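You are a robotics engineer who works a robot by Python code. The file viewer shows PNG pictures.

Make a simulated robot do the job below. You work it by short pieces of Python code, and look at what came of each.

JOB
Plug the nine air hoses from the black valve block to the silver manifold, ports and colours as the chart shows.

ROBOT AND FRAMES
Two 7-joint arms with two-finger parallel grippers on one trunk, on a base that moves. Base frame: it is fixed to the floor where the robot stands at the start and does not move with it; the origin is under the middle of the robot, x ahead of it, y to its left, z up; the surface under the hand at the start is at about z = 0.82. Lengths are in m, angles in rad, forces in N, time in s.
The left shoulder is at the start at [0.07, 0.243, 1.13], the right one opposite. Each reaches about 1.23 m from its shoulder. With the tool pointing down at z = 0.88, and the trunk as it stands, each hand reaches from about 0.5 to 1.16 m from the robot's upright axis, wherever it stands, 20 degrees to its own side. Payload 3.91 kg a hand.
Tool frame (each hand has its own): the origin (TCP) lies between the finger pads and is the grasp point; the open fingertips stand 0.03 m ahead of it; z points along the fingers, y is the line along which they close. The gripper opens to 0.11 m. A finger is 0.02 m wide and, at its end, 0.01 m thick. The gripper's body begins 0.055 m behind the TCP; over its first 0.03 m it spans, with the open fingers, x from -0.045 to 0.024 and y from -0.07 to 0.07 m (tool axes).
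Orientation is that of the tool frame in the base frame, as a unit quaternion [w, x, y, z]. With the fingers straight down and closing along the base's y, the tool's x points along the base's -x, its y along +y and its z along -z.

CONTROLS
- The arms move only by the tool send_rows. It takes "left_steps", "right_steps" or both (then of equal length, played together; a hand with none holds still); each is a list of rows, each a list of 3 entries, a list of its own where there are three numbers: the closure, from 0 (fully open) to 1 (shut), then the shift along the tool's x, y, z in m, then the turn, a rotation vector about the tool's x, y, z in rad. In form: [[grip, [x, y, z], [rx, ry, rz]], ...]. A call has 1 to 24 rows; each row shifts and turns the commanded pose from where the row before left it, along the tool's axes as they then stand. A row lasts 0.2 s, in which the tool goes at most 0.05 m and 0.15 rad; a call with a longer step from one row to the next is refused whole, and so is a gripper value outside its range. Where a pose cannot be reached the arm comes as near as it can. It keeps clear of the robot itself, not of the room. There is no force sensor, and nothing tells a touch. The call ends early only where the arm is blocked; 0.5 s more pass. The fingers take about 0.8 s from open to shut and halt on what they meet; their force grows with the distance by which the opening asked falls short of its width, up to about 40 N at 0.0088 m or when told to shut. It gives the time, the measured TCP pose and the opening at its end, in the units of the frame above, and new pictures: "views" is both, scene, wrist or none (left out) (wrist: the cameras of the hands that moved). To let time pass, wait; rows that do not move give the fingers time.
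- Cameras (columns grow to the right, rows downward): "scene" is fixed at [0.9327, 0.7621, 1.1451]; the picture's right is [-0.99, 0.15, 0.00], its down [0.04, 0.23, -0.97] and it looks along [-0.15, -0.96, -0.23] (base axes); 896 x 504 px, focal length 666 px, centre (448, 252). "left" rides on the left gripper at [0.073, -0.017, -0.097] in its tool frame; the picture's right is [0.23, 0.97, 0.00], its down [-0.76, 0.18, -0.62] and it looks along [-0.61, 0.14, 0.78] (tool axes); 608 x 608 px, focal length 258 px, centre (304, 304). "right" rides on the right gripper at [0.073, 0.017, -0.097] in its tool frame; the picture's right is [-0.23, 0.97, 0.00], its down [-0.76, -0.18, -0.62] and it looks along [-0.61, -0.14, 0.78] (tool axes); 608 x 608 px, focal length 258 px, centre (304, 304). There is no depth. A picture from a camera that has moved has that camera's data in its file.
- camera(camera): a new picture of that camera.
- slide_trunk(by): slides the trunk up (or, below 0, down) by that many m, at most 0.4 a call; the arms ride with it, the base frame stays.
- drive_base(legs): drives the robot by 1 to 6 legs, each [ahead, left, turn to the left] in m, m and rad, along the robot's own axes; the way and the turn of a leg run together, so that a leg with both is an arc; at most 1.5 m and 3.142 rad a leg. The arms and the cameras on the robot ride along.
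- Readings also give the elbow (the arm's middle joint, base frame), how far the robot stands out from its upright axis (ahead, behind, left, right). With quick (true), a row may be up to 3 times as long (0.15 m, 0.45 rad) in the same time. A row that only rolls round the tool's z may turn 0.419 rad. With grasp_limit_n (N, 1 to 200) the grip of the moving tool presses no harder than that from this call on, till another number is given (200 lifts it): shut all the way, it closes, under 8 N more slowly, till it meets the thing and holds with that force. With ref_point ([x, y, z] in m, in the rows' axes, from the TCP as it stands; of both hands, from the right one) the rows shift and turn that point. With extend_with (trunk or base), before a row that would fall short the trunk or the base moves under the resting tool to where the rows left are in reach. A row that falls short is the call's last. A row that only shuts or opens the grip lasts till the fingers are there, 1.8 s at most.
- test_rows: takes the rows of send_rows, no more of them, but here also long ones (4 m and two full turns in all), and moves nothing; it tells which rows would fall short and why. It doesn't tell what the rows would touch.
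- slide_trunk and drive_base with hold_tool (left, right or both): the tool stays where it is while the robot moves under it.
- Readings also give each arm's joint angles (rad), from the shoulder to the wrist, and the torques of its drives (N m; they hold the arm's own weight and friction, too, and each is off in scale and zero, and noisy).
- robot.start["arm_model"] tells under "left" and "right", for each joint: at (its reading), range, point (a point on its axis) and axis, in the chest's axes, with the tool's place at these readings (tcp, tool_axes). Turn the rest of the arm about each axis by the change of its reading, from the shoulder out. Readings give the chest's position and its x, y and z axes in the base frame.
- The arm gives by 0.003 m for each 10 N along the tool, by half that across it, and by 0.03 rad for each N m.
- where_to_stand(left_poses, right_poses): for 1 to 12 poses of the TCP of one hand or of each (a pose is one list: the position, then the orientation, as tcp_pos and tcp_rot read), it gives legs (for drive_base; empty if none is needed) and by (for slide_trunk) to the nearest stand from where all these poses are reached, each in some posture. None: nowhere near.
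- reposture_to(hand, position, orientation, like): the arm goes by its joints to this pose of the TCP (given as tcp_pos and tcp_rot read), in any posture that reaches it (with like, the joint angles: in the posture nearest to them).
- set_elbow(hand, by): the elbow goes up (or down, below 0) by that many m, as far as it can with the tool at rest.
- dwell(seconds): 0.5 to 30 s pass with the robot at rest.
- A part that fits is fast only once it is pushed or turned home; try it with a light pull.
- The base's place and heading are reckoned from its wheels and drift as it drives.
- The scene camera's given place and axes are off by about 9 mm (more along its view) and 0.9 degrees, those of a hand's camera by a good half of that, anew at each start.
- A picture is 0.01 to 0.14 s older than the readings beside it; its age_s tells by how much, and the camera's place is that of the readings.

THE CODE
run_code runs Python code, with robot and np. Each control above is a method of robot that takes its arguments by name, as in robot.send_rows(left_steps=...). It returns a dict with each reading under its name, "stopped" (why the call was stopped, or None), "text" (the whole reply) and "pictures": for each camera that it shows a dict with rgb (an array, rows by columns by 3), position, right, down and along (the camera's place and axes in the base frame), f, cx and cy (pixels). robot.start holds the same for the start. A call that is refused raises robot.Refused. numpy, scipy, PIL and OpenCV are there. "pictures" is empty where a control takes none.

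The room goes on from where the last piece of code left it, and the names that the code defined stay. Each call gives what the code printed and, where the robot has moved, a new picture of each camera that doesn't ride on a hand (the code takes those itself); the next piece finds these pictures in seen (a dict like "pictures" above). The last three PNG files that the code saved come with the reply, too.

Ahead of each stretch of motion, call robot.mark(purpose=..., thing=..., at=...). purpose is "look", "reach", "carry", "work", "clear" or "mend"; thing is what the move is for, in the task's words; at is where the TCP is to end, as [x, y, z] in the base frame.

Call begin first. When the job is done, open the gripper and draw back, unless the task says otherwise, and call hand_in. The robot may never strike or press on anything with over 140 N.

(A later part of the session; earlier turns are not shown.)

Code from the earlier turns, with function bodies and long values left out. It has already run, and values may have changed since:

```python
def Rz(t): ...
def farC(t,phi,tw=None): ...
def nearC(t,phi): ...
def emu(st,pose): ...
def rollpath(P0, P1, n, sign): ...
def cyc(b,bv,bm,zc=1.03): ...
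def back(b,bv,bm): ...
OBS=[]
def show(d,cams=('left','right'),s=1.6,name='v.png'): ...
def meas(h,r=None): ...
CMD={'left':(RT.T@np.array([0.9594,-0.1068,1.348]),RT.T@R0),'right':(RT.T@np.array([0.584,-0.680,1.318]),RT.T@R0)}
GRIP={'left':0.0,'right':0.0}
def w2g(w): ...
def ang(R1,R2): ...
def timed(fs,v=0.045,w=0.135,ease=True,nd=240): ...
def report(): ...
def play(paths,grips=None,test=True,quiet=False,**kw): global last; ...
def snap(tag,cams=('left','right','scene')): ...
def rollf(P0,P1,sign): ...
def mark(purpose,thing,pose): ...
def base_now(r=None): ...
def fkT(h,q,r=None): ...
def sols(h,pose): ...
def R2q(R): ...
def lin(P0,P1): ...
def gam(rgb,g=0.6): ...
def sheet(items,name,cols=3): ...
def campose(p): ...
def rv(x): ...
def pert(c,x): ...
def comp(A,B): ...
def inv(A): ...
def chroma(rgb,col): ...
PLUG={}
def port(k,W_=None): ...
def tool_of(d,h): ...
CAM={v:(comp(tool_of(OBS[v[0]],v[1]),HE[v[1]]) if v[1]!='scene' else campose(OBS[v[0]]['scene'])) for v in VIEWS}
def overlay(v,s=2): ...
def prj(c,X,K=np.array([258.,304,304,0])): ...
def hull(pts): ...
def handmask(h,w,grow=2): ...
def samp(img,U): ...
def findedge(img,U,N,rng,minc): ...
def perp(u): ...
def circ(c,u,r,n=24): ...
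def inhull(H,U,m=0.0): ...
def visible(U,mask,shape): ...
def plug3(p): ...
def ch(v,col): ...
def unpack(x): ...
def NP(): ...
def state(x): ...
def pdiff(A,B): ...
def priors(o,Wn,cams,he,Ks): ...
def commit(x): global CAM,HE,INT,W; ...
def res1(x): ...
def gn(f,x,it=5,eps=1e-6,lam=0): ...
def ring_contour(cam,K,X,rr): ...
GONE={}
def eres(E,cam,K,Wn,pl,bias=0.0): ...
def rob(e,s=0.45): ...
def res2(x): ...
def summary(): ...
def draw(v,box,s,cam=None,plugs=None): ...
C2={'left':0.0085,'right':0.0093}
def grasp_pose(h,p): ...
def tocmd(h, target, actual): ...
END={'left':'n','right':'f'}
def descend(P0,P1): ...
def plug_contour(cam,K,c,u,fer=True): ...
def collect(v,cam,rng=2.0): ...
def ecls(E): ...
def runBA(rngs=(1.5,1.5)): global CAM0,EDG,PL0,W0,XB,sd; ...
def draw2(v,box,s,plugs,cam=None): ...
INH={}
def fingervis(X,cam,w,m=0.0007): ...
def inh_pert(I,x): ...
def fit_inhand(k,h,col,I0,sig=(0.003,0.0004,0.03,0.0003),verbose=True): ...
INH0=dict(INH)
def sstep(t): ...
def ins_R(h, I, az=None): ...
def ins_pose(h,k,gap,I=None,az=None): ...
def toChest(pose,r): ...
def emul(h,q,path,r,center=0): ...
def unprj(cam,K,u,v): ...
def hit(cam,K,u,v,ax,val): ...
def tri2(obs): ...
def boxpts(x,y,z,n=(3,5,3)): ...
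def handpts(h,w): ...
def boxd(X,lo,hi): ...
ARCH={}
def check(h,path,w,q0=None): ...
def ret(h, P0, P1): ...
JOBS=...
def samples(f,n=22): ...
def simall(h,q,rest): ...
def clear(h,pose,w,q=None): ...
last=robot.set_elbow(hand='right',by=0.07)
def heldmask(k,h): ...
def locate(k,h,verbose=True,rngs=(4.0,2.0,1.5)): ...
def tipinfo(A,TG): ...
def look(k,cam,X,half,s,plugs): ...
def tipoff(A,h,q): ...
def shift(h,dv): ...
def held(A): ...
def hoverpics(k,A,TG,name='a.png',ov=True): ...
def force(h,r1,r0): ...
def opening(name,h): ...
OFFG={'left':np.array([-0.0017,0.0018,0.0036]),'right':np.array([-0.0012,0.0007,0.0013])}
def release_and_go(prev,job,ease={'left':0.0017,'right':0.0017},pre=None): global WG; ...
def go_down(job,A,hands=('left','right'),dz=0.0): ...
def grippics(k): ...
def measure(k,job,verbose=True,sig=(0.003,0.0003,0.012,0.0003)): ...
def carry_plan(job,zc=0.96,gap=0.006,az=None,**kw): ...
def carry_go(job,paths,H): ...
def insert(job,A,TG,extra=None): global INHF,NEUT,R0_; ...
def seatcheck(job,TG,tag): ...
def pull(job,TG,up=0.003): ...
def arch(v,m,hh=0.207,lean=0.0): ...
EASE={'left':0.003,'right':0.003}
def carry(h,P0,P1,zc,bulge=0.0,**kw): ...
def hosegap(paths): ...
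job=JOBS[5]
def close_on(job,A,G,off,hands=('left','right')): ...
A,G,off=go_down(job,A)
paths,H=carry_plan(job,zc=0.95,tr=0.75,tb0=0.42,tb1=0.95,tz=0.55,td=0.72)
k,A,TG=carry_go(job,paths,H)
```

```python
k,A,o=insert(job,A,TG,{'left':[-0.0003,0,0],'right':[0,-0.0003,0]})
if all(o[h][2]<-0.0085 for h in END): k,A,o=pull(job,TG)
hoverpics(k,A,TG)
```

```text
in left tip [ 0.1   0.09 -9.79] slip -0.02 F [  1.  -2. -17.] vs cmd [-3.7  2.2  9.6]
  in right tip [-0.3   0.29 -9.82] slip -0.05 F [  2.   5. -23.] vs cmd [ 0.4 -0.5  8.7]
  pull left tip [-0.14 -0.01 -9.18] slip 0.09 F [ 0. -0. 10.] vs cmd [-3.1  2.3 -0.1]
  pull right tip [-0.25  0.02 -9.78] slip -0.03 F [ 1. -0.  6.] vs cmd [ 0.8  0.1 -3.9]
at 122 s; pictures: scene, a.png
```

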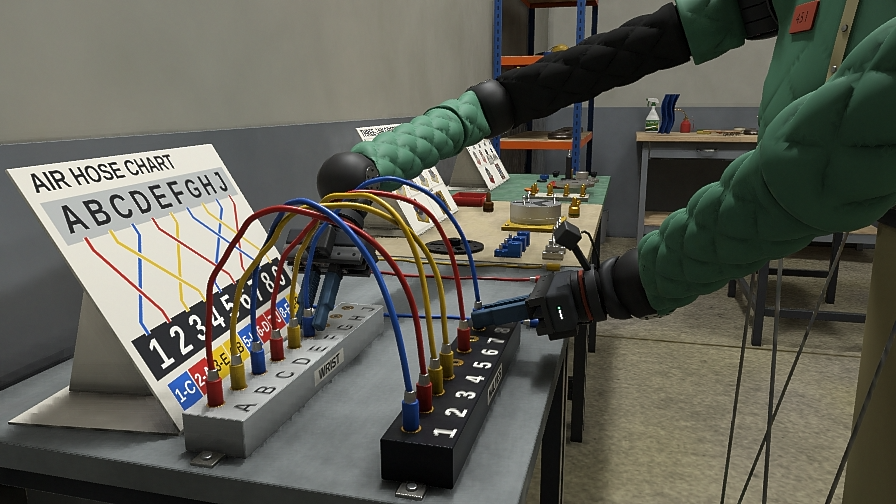

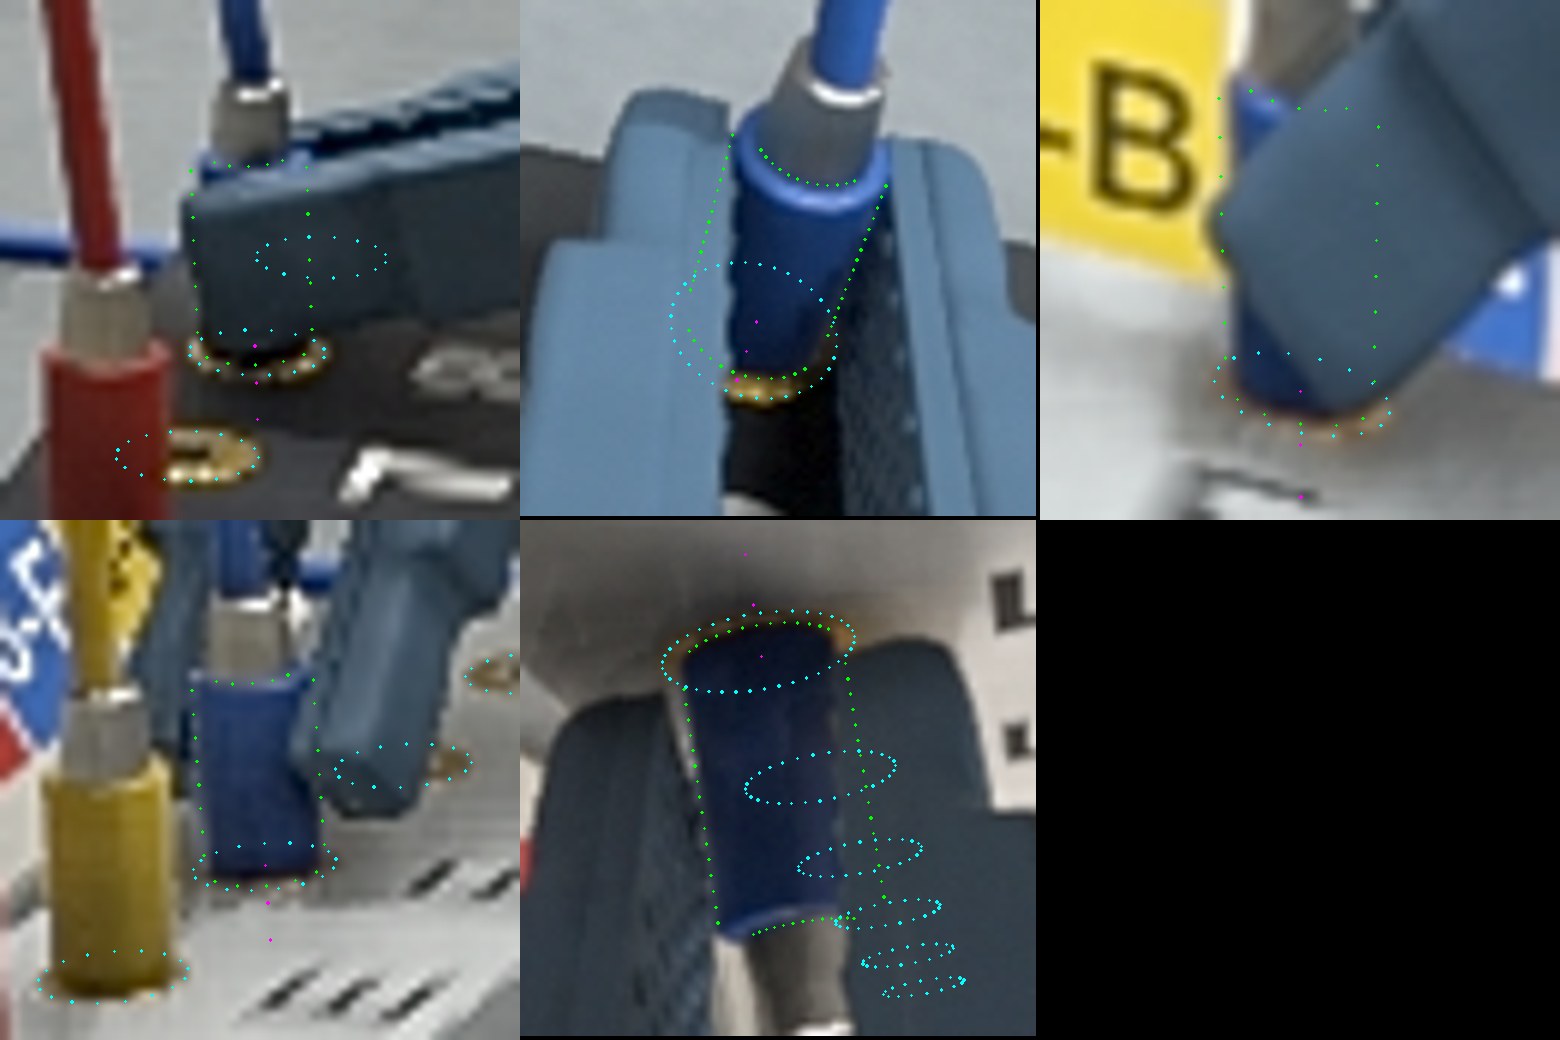

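```python
k=release_and_go(JOBS[5],JOBS[6],EASE);job=JOBS[6]
A={h:locate(k,h) for h in END}
A,G,off=go_down(job,A)
k,A=close_on(job,A,G,off);grippics(k)
paths,H=carry_plan(job,zc=0.95,tr=0.68,tb0=0.3,tb1=0.95,td=0.72)
print(hosegap(paths)[-8:])
```

```text
left {'table': 34, 'blocks': 63, 'chart': 290, 'wall': 433, 'others': 55, 'arch': 89, 'jm': (4, 0.17), 'q2max': 0.8, 'dq': 0.16} [ 1.14 -0.14 -1.67  1.6   1.4  -1.62 -1.79]
right {'table': 76, 'blocks': 45, 'chart': 66, 'wall': 102, 'others': 61, 'arch': 29, 'jm': (4, 0.55), 'q2max': 1.34, 'dq': 0.17} [ 1.19  1.11 -1.66  1.7   0.39 -0.94 -1.58]
opened 0.0263 0.0256
t 128.9 rows 21
  left gp [ 0.6773 -0.2035  0.8741] err mm [-0.8  1.1  2.9] mrad [-1.  2.  0.] w 0.0263 q [ 1.13 -0.12 -1.66  1.64  1.38 -1.62 -1.77] elb [0.58 0.28 1.1 ]
  right gp [ 1.1357 -0.2077  0.8766] err mm [-0.6 -1.7  0. ] mrad [4. 2. 1.] w 0.0256 q [ 1.18  1.12 -1.64  1.73  0.38 -0.96 -1.57] elb [ 0.71 -0.59  1.23]
  left n 72 res 0.21 vs read [ 0.6 -1.3 -0.2 -0.4 -0.  -0.3] bias 0.05 sd [0.2  0.13 0.16] vs cmd [ 0.2  0.6  3.7 -0.9  1.6  1.7]
  right n 68 res 0.28 vs read [ 0.5  0.1  0.1  0.4 -0.1 -0.6] bias 0.13 sd [0.16 0.11 0.27] vs cmd [-0.3 -1.7  0.8  4.5  1.3  1.2]
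  left n 75 res 0.18 vs read [ 1.1 -0.1  0.7 -0.6  0.  -1.1] bias -0.07 sd [0.16 0.07 0.12] vs cmd [-0.7  0.4  3.4 -1.8  4.6  2.2]
  right n 67 res 0.14 vs read [ 0.1 -0.2 -0.  -0.1  0.1 -0.9] bias 0.16 sd [0.11 0.06 0.23] vs cmd [-0.4 -1.4  0.4  1.   0.1  2.7]
left off [-0.9 -0.2 -0.3 -0.9  3.1  0.5]
right off [-0.1  0.3 -0.9 -3.5 -1.1  1.5]
widths [0.0134, 0.0132]
  left n 32 res 0.13 vs read [ 0.4 -0.2 -0.2 -0.1 -0.  -0.1] bias 0.10 sd [0.57 0.42 0.52] vs cmd [-0.9  1.5  3.  -1.9  5.3  3.5]
  right n 10 res 0.38 vs read [-0.2 -0.5 -0.1 -0.1 -0.   0. ] bias 0.21 sd [0.37 0.62 0.61] vs cmd [-0.8 -0.9 -0.6  2.2  1.4  4.3]
  grip vs at [-0.2  1.1 -0.3] 0.25
left [-0.0019  0.0002  0.0267] [-0.965  -0.0019  0.2624]
 inhand left ds,dn mm 0.05 0.01 pitch 0 mrad dy -0.09 bias 0.01 n [16  6  0  6] res [0.04, 0.04, -0.01] 0.28
  grip vs at [-0.4  0.5 -1. ] 0.25
right [-0.0021  0.0001  0.0292] [0.6692 0.0031 0.7431]
 inhand right ds,dn mm 0.55 0.07 pitch 2 mrad dy -0.06 bias -0.13 n [ 3 13  0 10] res [-0.06, -0.04, -0.02] 0.26
left {'table': 46, 'blocks': 46, 'chart': 278, 'wall': 438, 'others': 36, 'arch': 69, 'jm': (3, 0.19), 'q2max': 0.58, 'dq': 0.12} [ 1.47  0.58 -2.38  2.15 -0.52 -1.29 -0.98]
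right {'table': 47, 'blocks': 58, 'chart': 74, 'wall': 92, 'others': 63, 'arch': 56, 'jm': (4, 0.67), 'q2max': 1.22, 'dq': 0.22} [ 1.27  0.54 -1.66  1.53  1.46 -0.6  -0.22]
[263, 230, 192, 154, 115, 78, 43, 37]
at 131 s; pictures: scene, a.png
```

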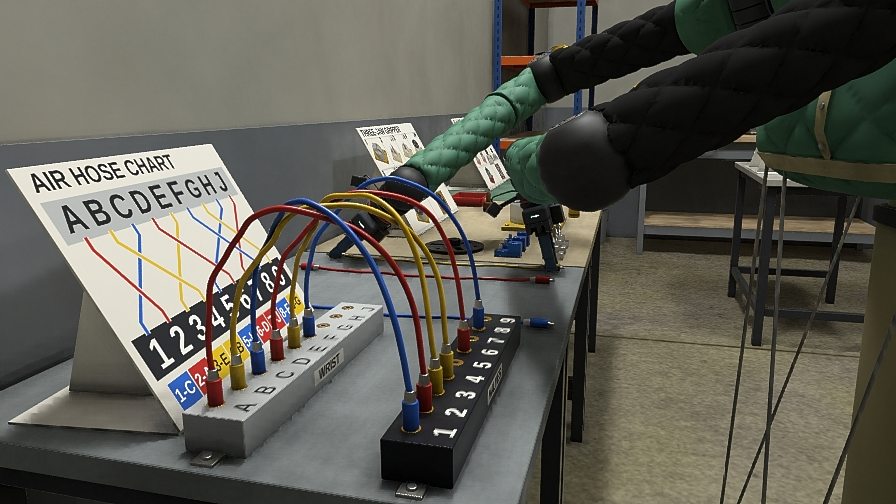

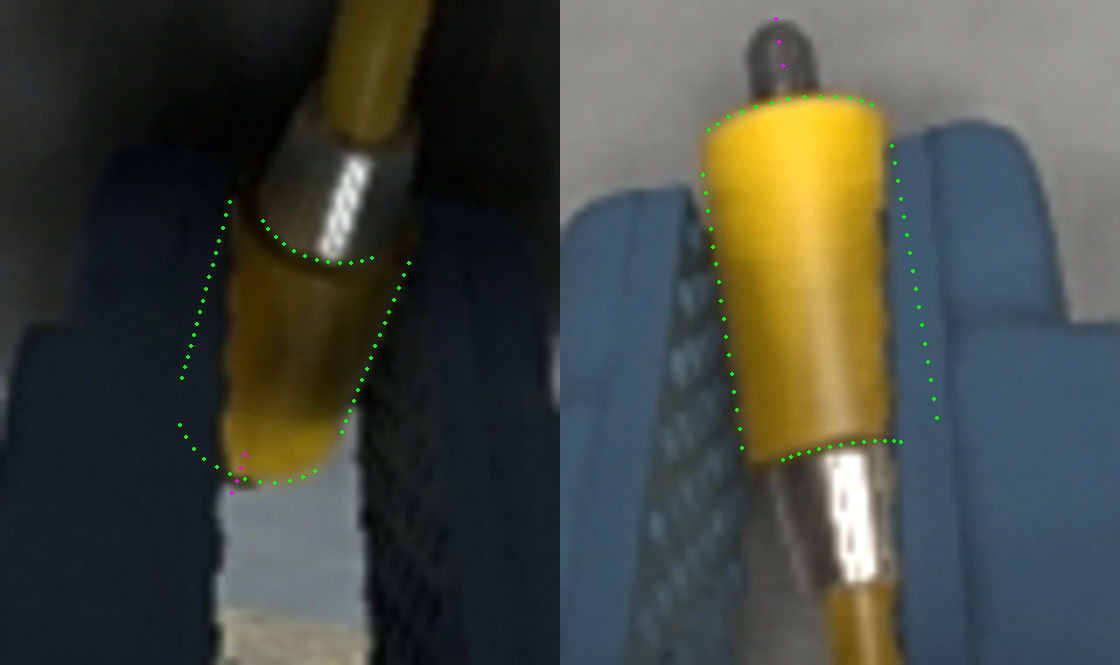

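```python
k,A,TG=carry_go(job,paths,H)
```

```text
t 136.8 rows 23
  left gp [0.718  0.2381 0.8911] err mm [-1.8 -0.2  2.5] mrad [ 2. -0.  5.] w 0.0134 q [ 1.32  0.69 -2.18  2.18 -0.54 -1.23 -1.16] elb [0.36 0.64 1.2 ]
  right gp [0.9214 0.3103 0.8904] err mm [ 0.8 -2.3  0. ] mrad [-3.  1.  4.] w 0.0131 q [ 1.28  0.55 -1.66  1.56  1.44 -0.6  -0.2 ] elb [ 0.82 -0.31  1.19]
  left n 107 res 0.27 vs read [-1.1  0.6  0.4  0.9  1.4 -0.2] bias -0.18 sd [0.11 0.13 0.22] vs cmd [-3.3  1.3  2.9  3.   2.1  5.3]
  right n 130 res 0.20 vs read [ 0.3  0.7 -0.3  0.1  0.2  0.2] bias -0.07 sd [0.04 0.07 0.08] vs cmd [ 0.5 -1.3 -0.7 -1.6  0.9  3.2]
 inhand left ds,dn mm -0.71 -0.02 pitch -4 mrad dy 0.03 bias -0.07 n [ 3  3  0 12] res [0.34, -0.21, -0.0] 0.20
 inhand right ds,dn mm 0.12 0.08 pitch 3 mrad dy -0.04 bias -0.20 n [ 2 13  0 10] res [-0.31, -0.04, -0.1] 0.16
  TIP left [-0.72  0.15  7.15] axis [-7.  3.]
  TIP right [ 1.23 -2.11  4.63] axis [-1. -5.]
at 137 s; pictures: scene, a.png
```

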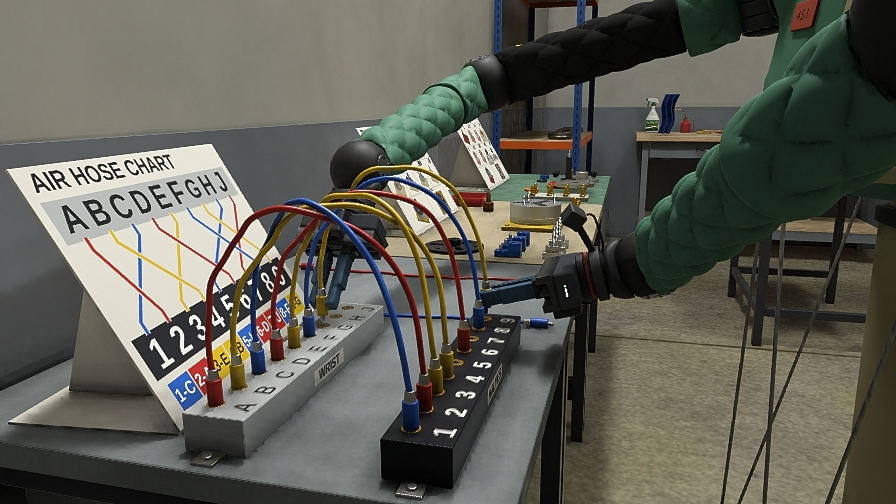

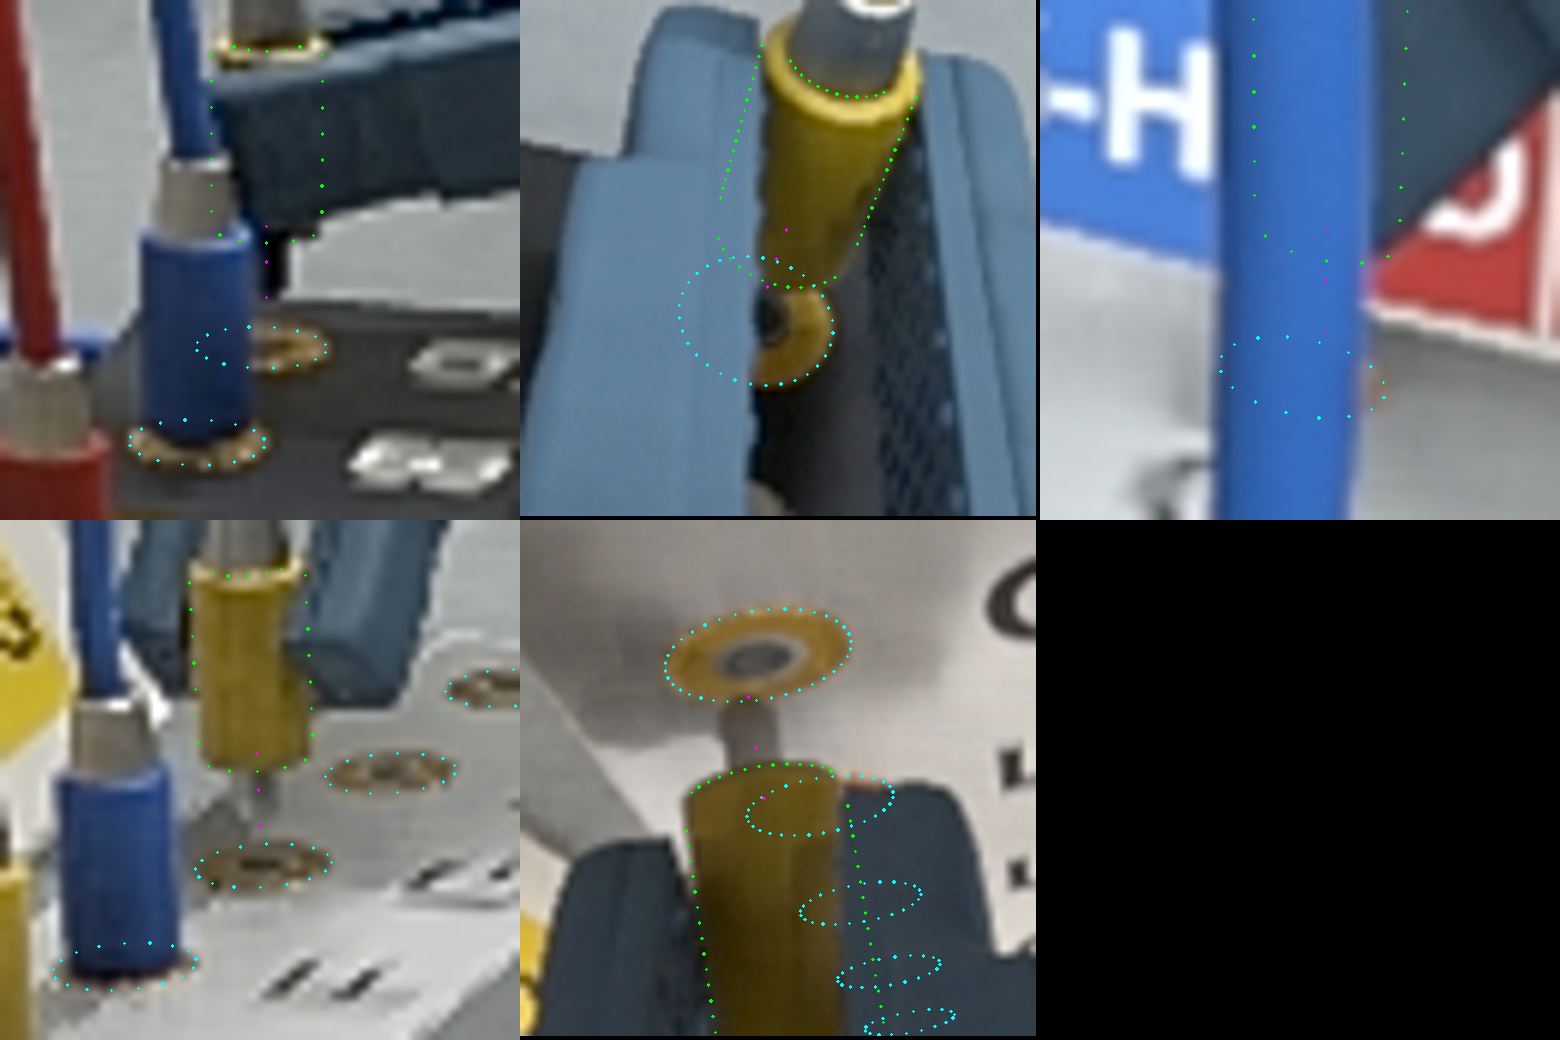

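```python
k,A,o=insert(job,A,TG,{'left':[-0.0003,0,0],'right':[0,-0.0002,0]})
if all(o[h][2]<-0.0085 for h in END): k,A,o=pull(job,TG)
hoverpics(k,A,TG)
```

```text
in left tip [ 0.34  0.29 -9.24] slip -0.10 F [  1.  -3. -20.] vs cmd [-3.8  1.4 10.3]
  in right tip [-0.05  0.68 -8.41] slip -0.11 F [ -2.   3. -19.] vs cmd [-0.  -1.3 10. ]
at 138 s; pictures: scene, a.png
```

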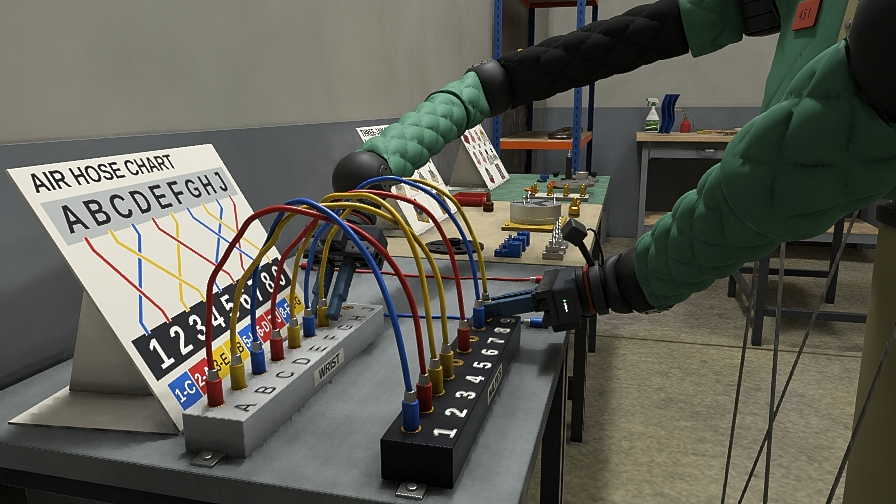

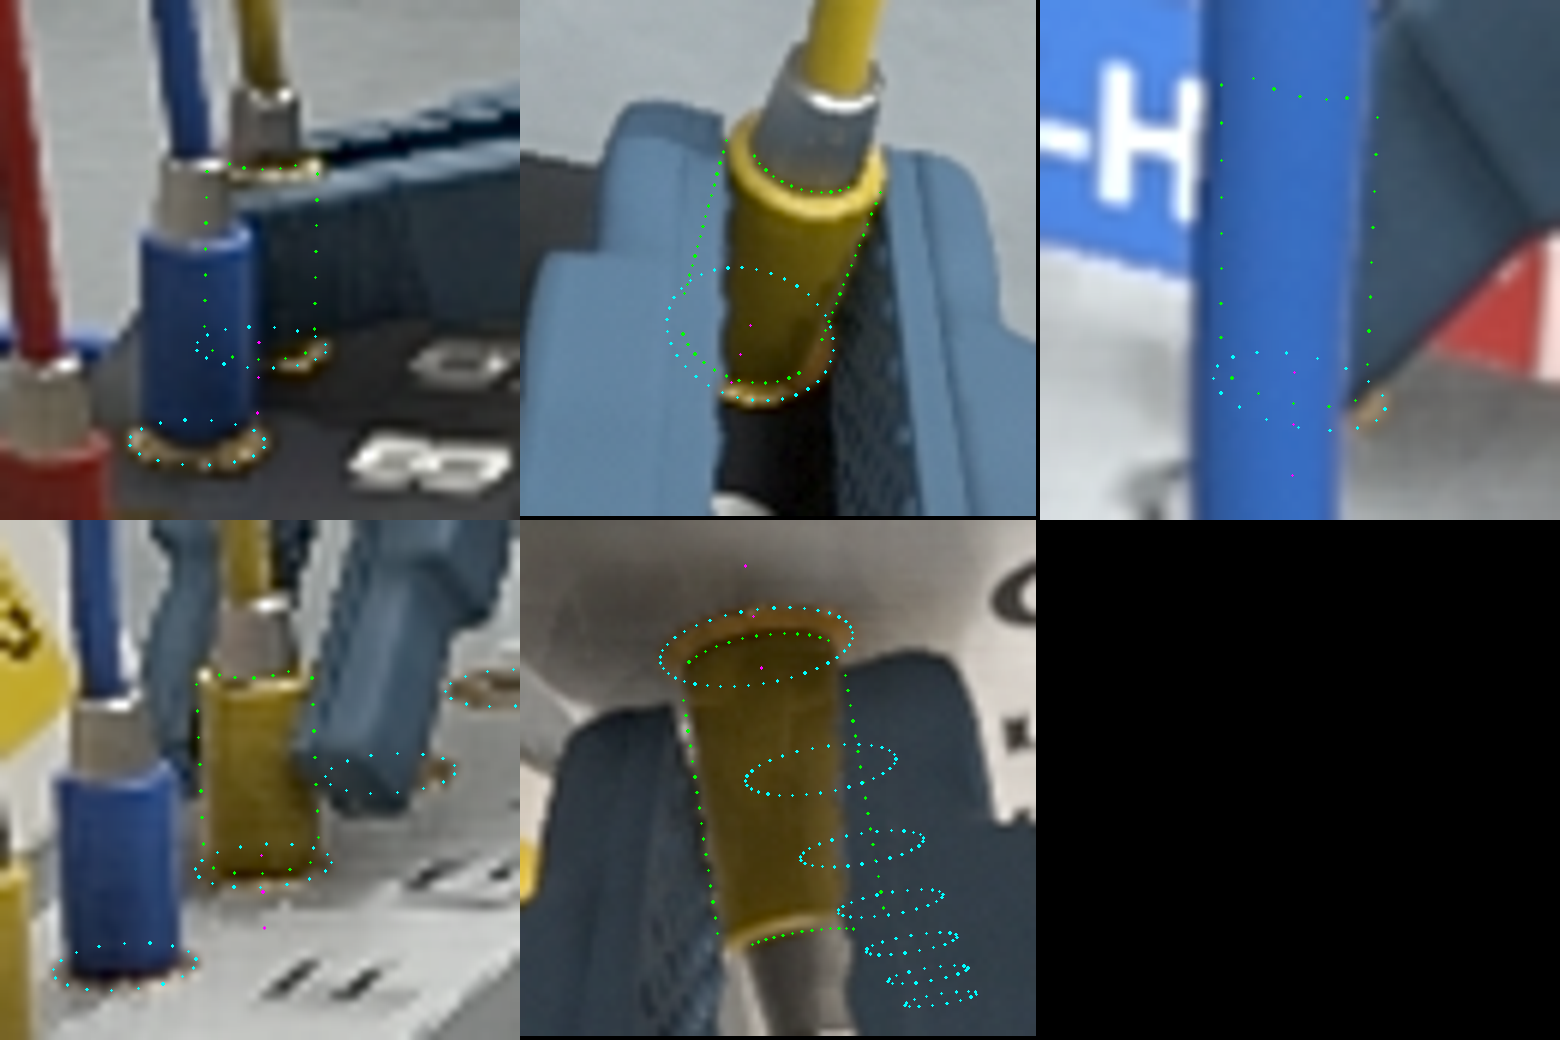

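```python
dv={'left':np.array([0,0,-0.003]),'right':np.array([0,-0.0003,-0.005])}
mark('work','yellow air hose into ports 9 and G',shift('left',dv['left']))
play({h:[shift(h,dv[h]*0.6),shift(h,dv[h])] for h in END},quiet=True)
k,A,o=seatcheck(job,TG,'in2');hoverpics(k,A,TG)
```

```text
in2 left tip [ 0.39  0.23 -9.11] slip -0.19 F [ -0.  -2. -26.] vs cmd [-4.   1.4 13.1]
  in2 right tip [ -0.26   0.04 -10.5 ] slip 0.57 F [  0.   4. -31.] vs cmd [ 0.1 -1.4 13.4]
at 139 s; pictures: scene, a.png
```

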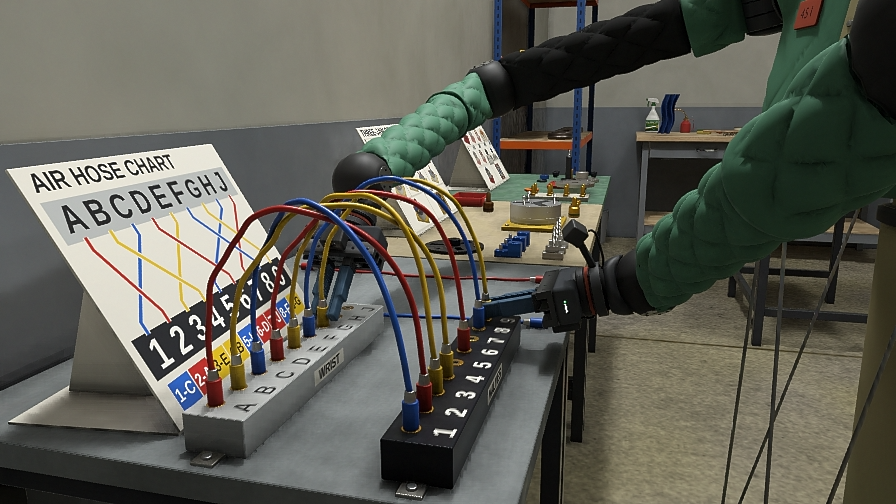

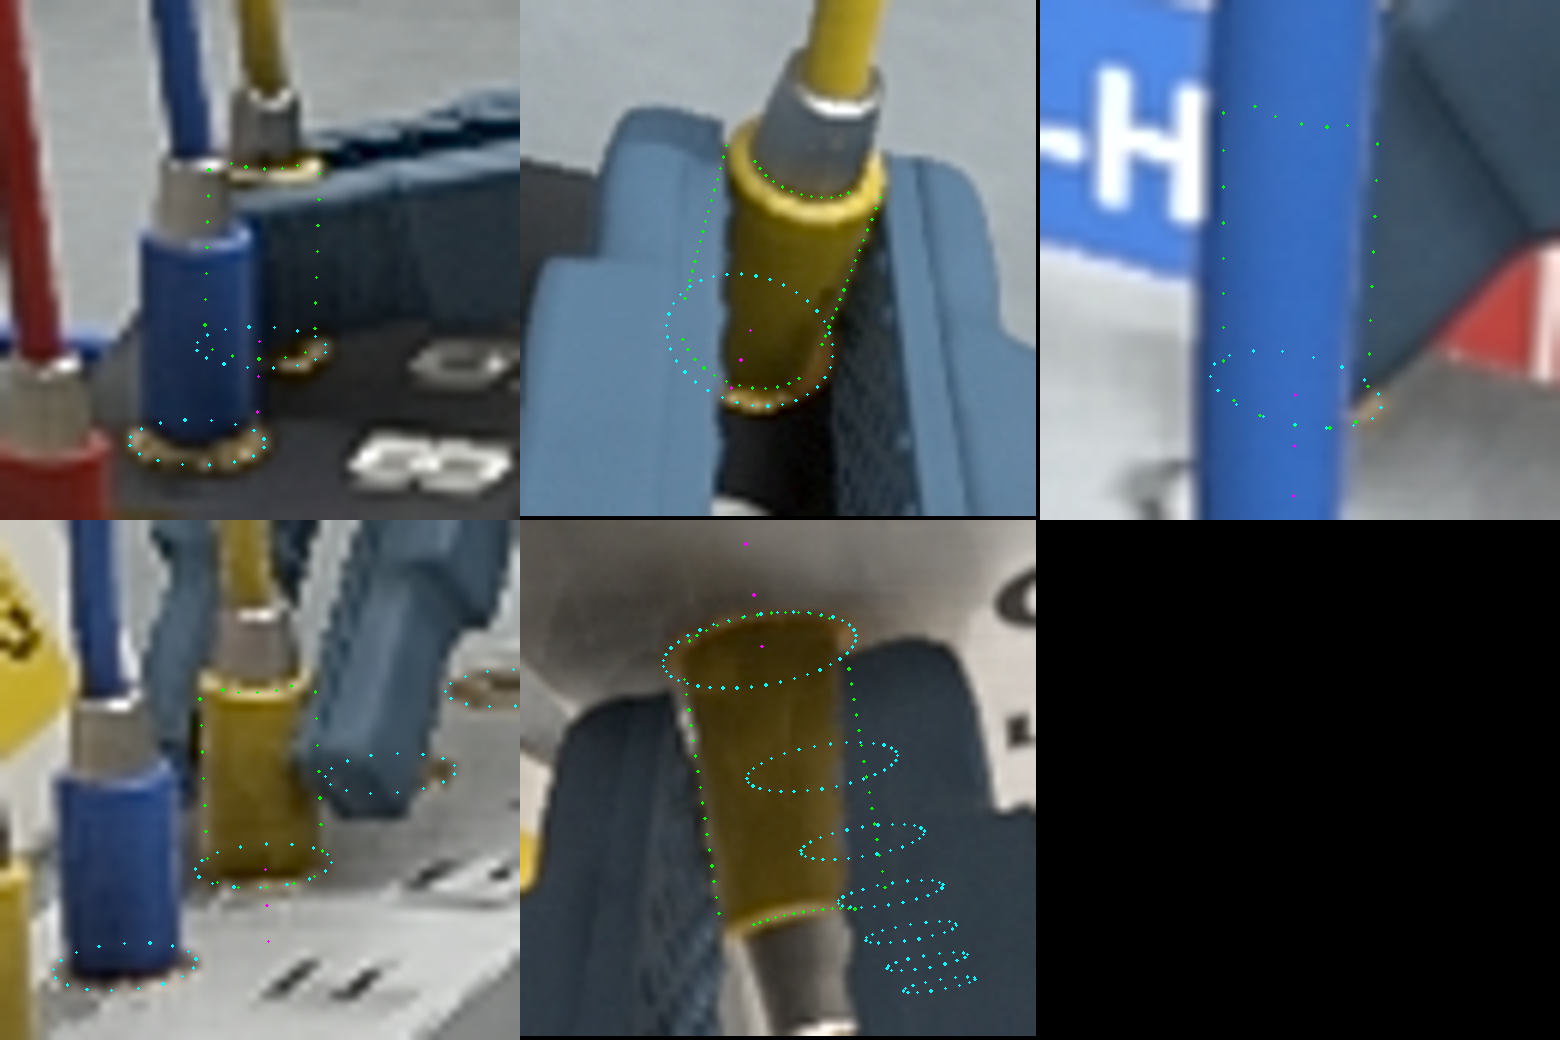

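```python
OVER={'left':0.010,'right':0.013}
k,A,o=pull(job,TG);hoverpics(k,A,TG)
ARCH['9']=arch('9','G')
print(PLUG['b1n'],PLUG['b1f'])
print('left at b1n',{q:round(v*1e3) for q,v in clear('left',grasp_pose('left',PLUG['b1n']),0.026).items()})
for da,db,yaw in [(0,0,0),(-0.04,0,0),(-0.06,0,0),(-0.08,0,0),(-0.1,0,0),(-0.06,-0.01,0.1),(-0.08,-0.015,0.15),(-0.1,-0.02,0.15)]:
    p=PLUG['b1f']+[da,db,yaw];g=grasp_pose('right',p)
    print(da,db,yaw,{q:round(v*1e3) for q,v in clear('right',g,0.024).items()},round(clear('right',(g[0]+[0,0,0.045],g[1]),0.024)['chart']*1e3))
```

```text
pull left tip [ 0.16  0.15 -8.66] slip -0.30 F [1. 1. 7.] vs cmd [-3.3  1.5  0.3]
  pull right tip [ -0.14  -0.22 -10.55] slip 0.60 F [ 0. -2.  7.] vs cmd [ 0.5 -0.9 -4.1]
[0.6575 0.1443 3.1277] [ 1.1224  0.1368 -0.0137]
left at b1n {'table': 80, 'blocks': 43, 'chart': 235, 'wall': 451, 'others': 376, 'arch': 37}
0 0 0 {'table': 32, 'blocks': 76, 'chart': 1, 'wall': 119, 'others': 373, 'arch': 132} 1
-0.04 0 0 {'table': 32, 'blocks': 51, 'chart': 3, 'wall': 159, 'others': 370, 'arch': 122} 1
-0.06 0 0 {'table': 32, 'blocks': 41, 'chart': 2, 'wall': 179, 'others': 370, 'arch': 120} 1
-0.08 0 0 {'table': 32, 'blocks': 33, 'chart': 0, 'wall': 199, 'others': 370, 'arch': 117} 7
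-0.1 0 0 {'table': 32, 'blocks': 22, 'chart': 5, 'wall': 219, 'others': 370, 'arch': 109} 13
-0.06 -0.01 0.1 {'table': 32, 'blocks': 51, 'chart': 12, 'wall': 177, 'others': 351, 'arch': 145} 13
-0.08 -0.015 0.15 {'table': 32, 'blocks': 51, 'chart': 16, 'wall': 196, 'others': 341, 'arch': 151} 22
-0.1 -0.02 0.15 {'table': 32, 'blocks': 53, 'chart': 24, 'wall': 216, 'others': 336, 'arch': 144} 29
at 139 s; pictures: scene, a.png
```

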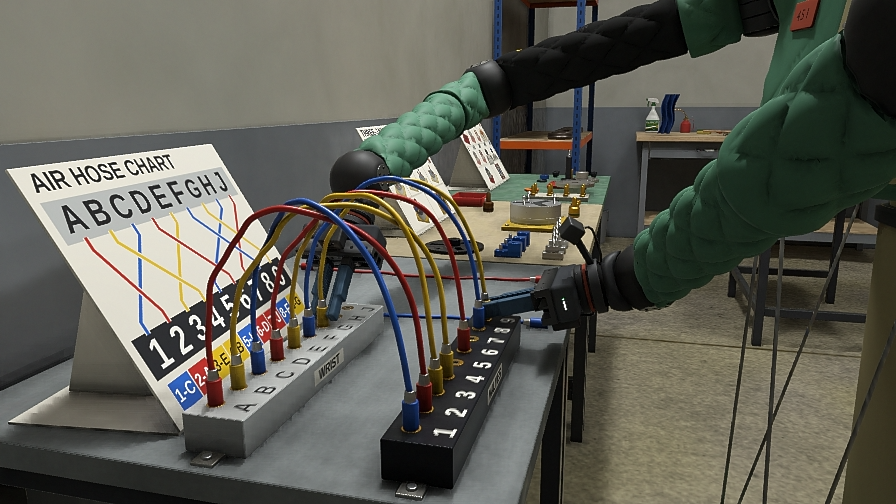

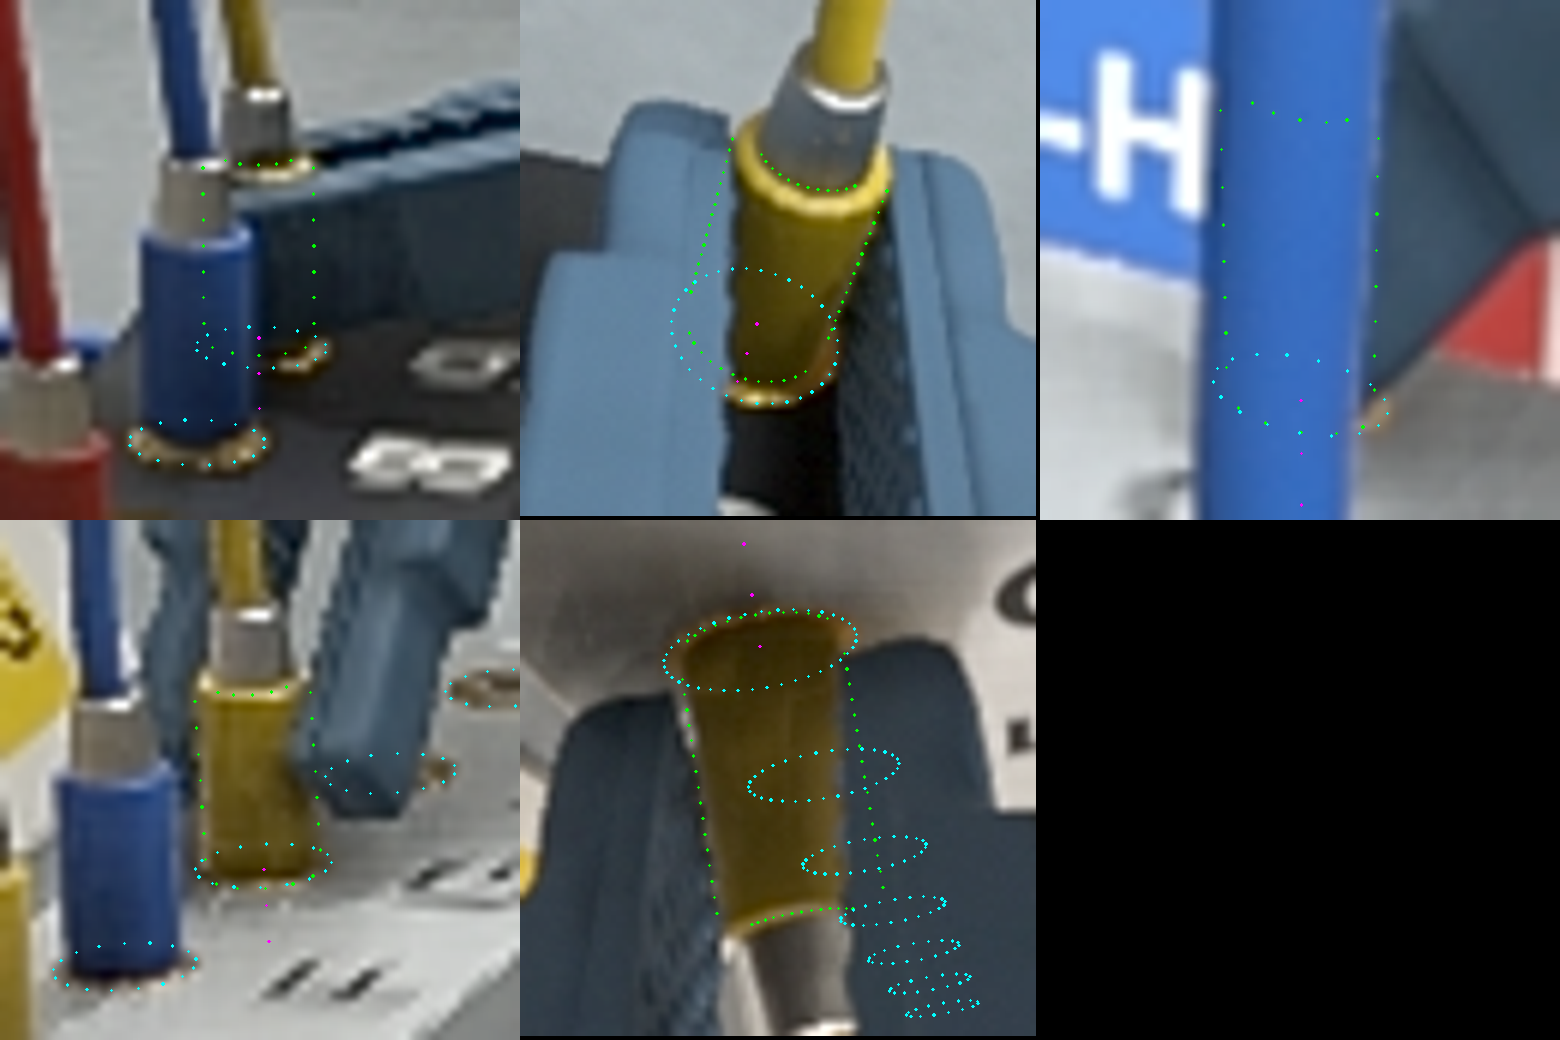

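```python
job=JOBS[7]
gl=grasp_pose('left',PLUG['b1n']);gr=grasp_pose('right',np.array([1.035,0.075,0.1]))
pre={'left':(gl[0]+[0,0,0.045]-OFFG['left'],gl[1]),'right':(gr[0]+[0,0,0.075],gr[1])}
k=release_and_go(JOBS[6],job,EASE,pre)
A={h:locate(k,h) for h in END}
sheet([draw((k,h),(0,60,608,460),1.5) for h in END],'a.png',2)
```

```text
left {'table': 33, 'blocks': 63, 'chart': 254, 'wall': 449, 'others': 377, 'arch': 41, 'jm': (4, 0.17), 'q2max': 0.74, 'dq': 0.15} [ 1.6   0.34 -2.11  1.92  1.66 -1.18 -2.07]
right {'table': 84, 'blocks': 61, 'chart': 71, 'wall': 204, 'others': 187, 'arch': 28, 'jm': (3, 0.54), 'q2max': 0.9, 'dq': 0.13} [ 1.5   0.7  -2.02  1.79  0.47 -1.18 -1.28]
opened 0.0263 0.0262
t 145.8 rows 19
  left gp [0.6611 0.1446 0.8756] err mm [-0.7  2.3  4.4] mrad [-3.  0.  3.] w 0.0263 q [ 1.55  0.39 -2.04  1.95  1.61 -1.24 -2.05] elb [0.51 0.54 1.3 ]
  right gp [1.0331 0.0747 0.9072] err mm [ 0.6 -0.2 -0.6] mrad [4. 6. 2.] w 0.0262 q [ 1.51  0.71 -2.02  1.81  0.47 -1.19 -1.27] elb [ 0.83 -0.39  1.29]
  left n 37 res 0.23 vs read [ 0.7 -1.3 -0.4 -0.3 -0.2 -0.2] bias 0.02 sd [0.57 0.15 0.68] vs cmd [-0.7  0.5  4.4 -2.3  0.6  2.2]
  right n 50 res 0.12 vs read [ 0.3 -0.2  1.7 -0.  -0.7 -0.6] bias -0.17 sd [0.23 0.3  0.25] vs cmd [-0.1 -0.6  1.3  3.6  5.2  0.7]
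at 146 s; pictures: scene, a.png
```

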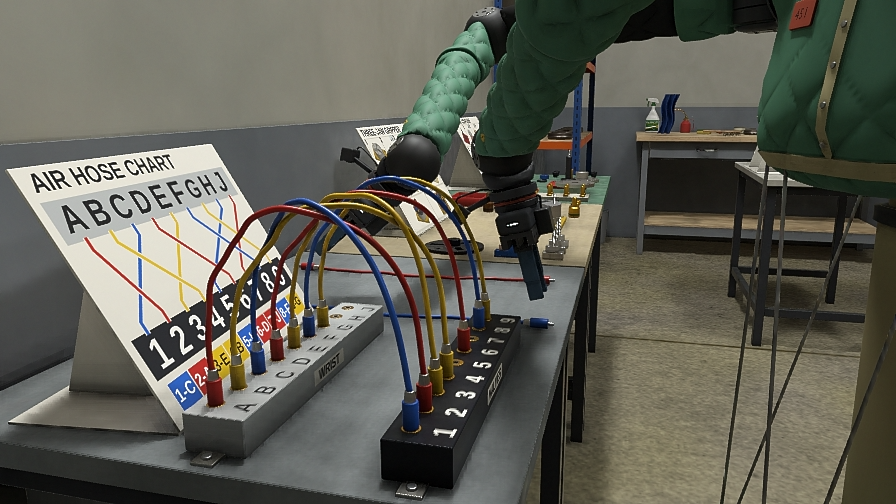

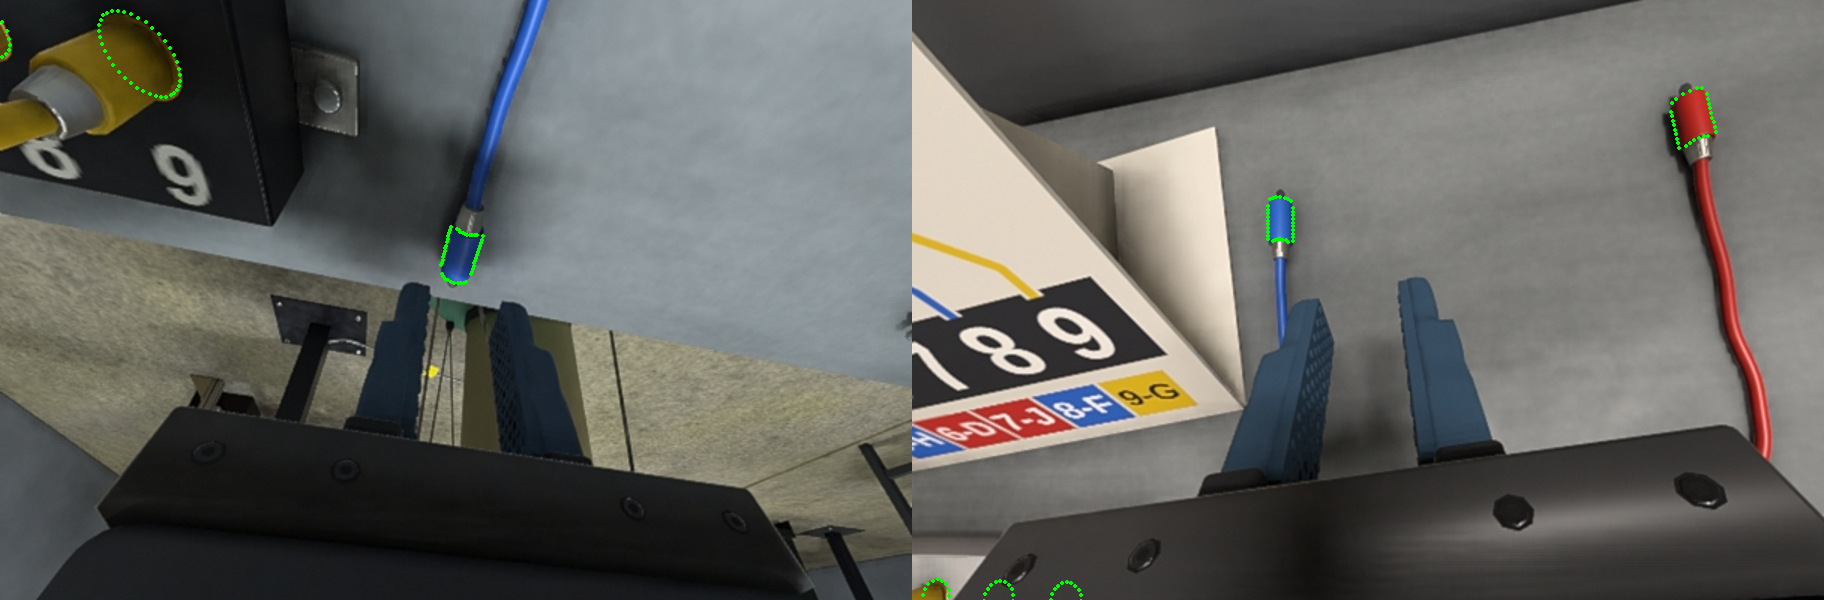

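```python
A1,G1,off=go_down(job,A,('left',))
k,A1=close_on(job,A1,G1,off,('left',))
assert 0.012<last['left_width']<0.0145
GONE['b1f']=len(OBS)
I=INH0['left'];c0=CMD['left'][0]+CMD['left'][1]@I[0];Rs=CMD['left'][1];c1=np.array([0.555,0.025,c0[2]+0.006])
def drag(t):
    R=Rz(0.2*t)@Rs;c=c0+(c1-c0)*t;c[2]=c0[2]+0.006*min(1,t*6);return (c-R@I[0],R)
paths,tt=timed({'left':drag},v=0.03)
print(check('left',paths['left'],0.014)[0])
mark('carry','blue air hose out from beside the chart',paths['left'][-1])
play(paths);d=snap('dragged');k=len(OBS)-1;show(d)
```

```text
left n 34 res 0.32 vs read [0.1 0.4 0.5 0.  0.1 0. ] bias 0.27 sd [0.67 0.13 0.55] vs cmd [-0.9  2.1  3.9 -4.3  1.4  4.8]
left off [-0.3  1.6 -0.5 -2.   0.7  2.6]
widths [0.0136]
  left n 0 res -1.00 vs read [0. 0. 0. 0. 0. 0.] bias 0.00 sd [0.9 0.9 0.9] vs cmd [-1.6  2.5  3.6  5.7  5.6  2.9]
  grip vs at [-0.7  0.4 -0.3] 0.25
left [-0.0018  0.0003  0.0267] [-0.9646 -0.0007  0.2637]
 inhand left ds,dn mm -0.16 -0.01 pitch -0 mrad dy 0.03 bias -0.01 n [1 6 0 0] res [-0.09, -0.0] 0.07
{'table': 79, 'blocks': 47, 'chart': 243, 'wall': 459, 'others': 265, 'arch': 50, 'jm': (4, 0.45), 'q2max': 0.35, 'dq': 0.09}
t 149.5 rows 7
  left gp [0.5567 0.0271 0.8363] err mm [-0.6  1.6  4.4] mrad [3. 5. 0.] w 0.0136 q [ 1.46  0.26 -2.07  2.09  1.46 -1.16 -1.53] elb [0.55 0.49 1.25]
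  right gp [1.0333 0.0727 0.9077] err mm [ 0.8 -2.1 -0.1] mrad [4. 6. 2.] w 0.0262 q [ 1.52  0.7  -2.03  1.81  0.47 -1.19 -1.26] elb [ 0.83 -0.39  1.29]
at 149 s; pictures: scene, v.png
```

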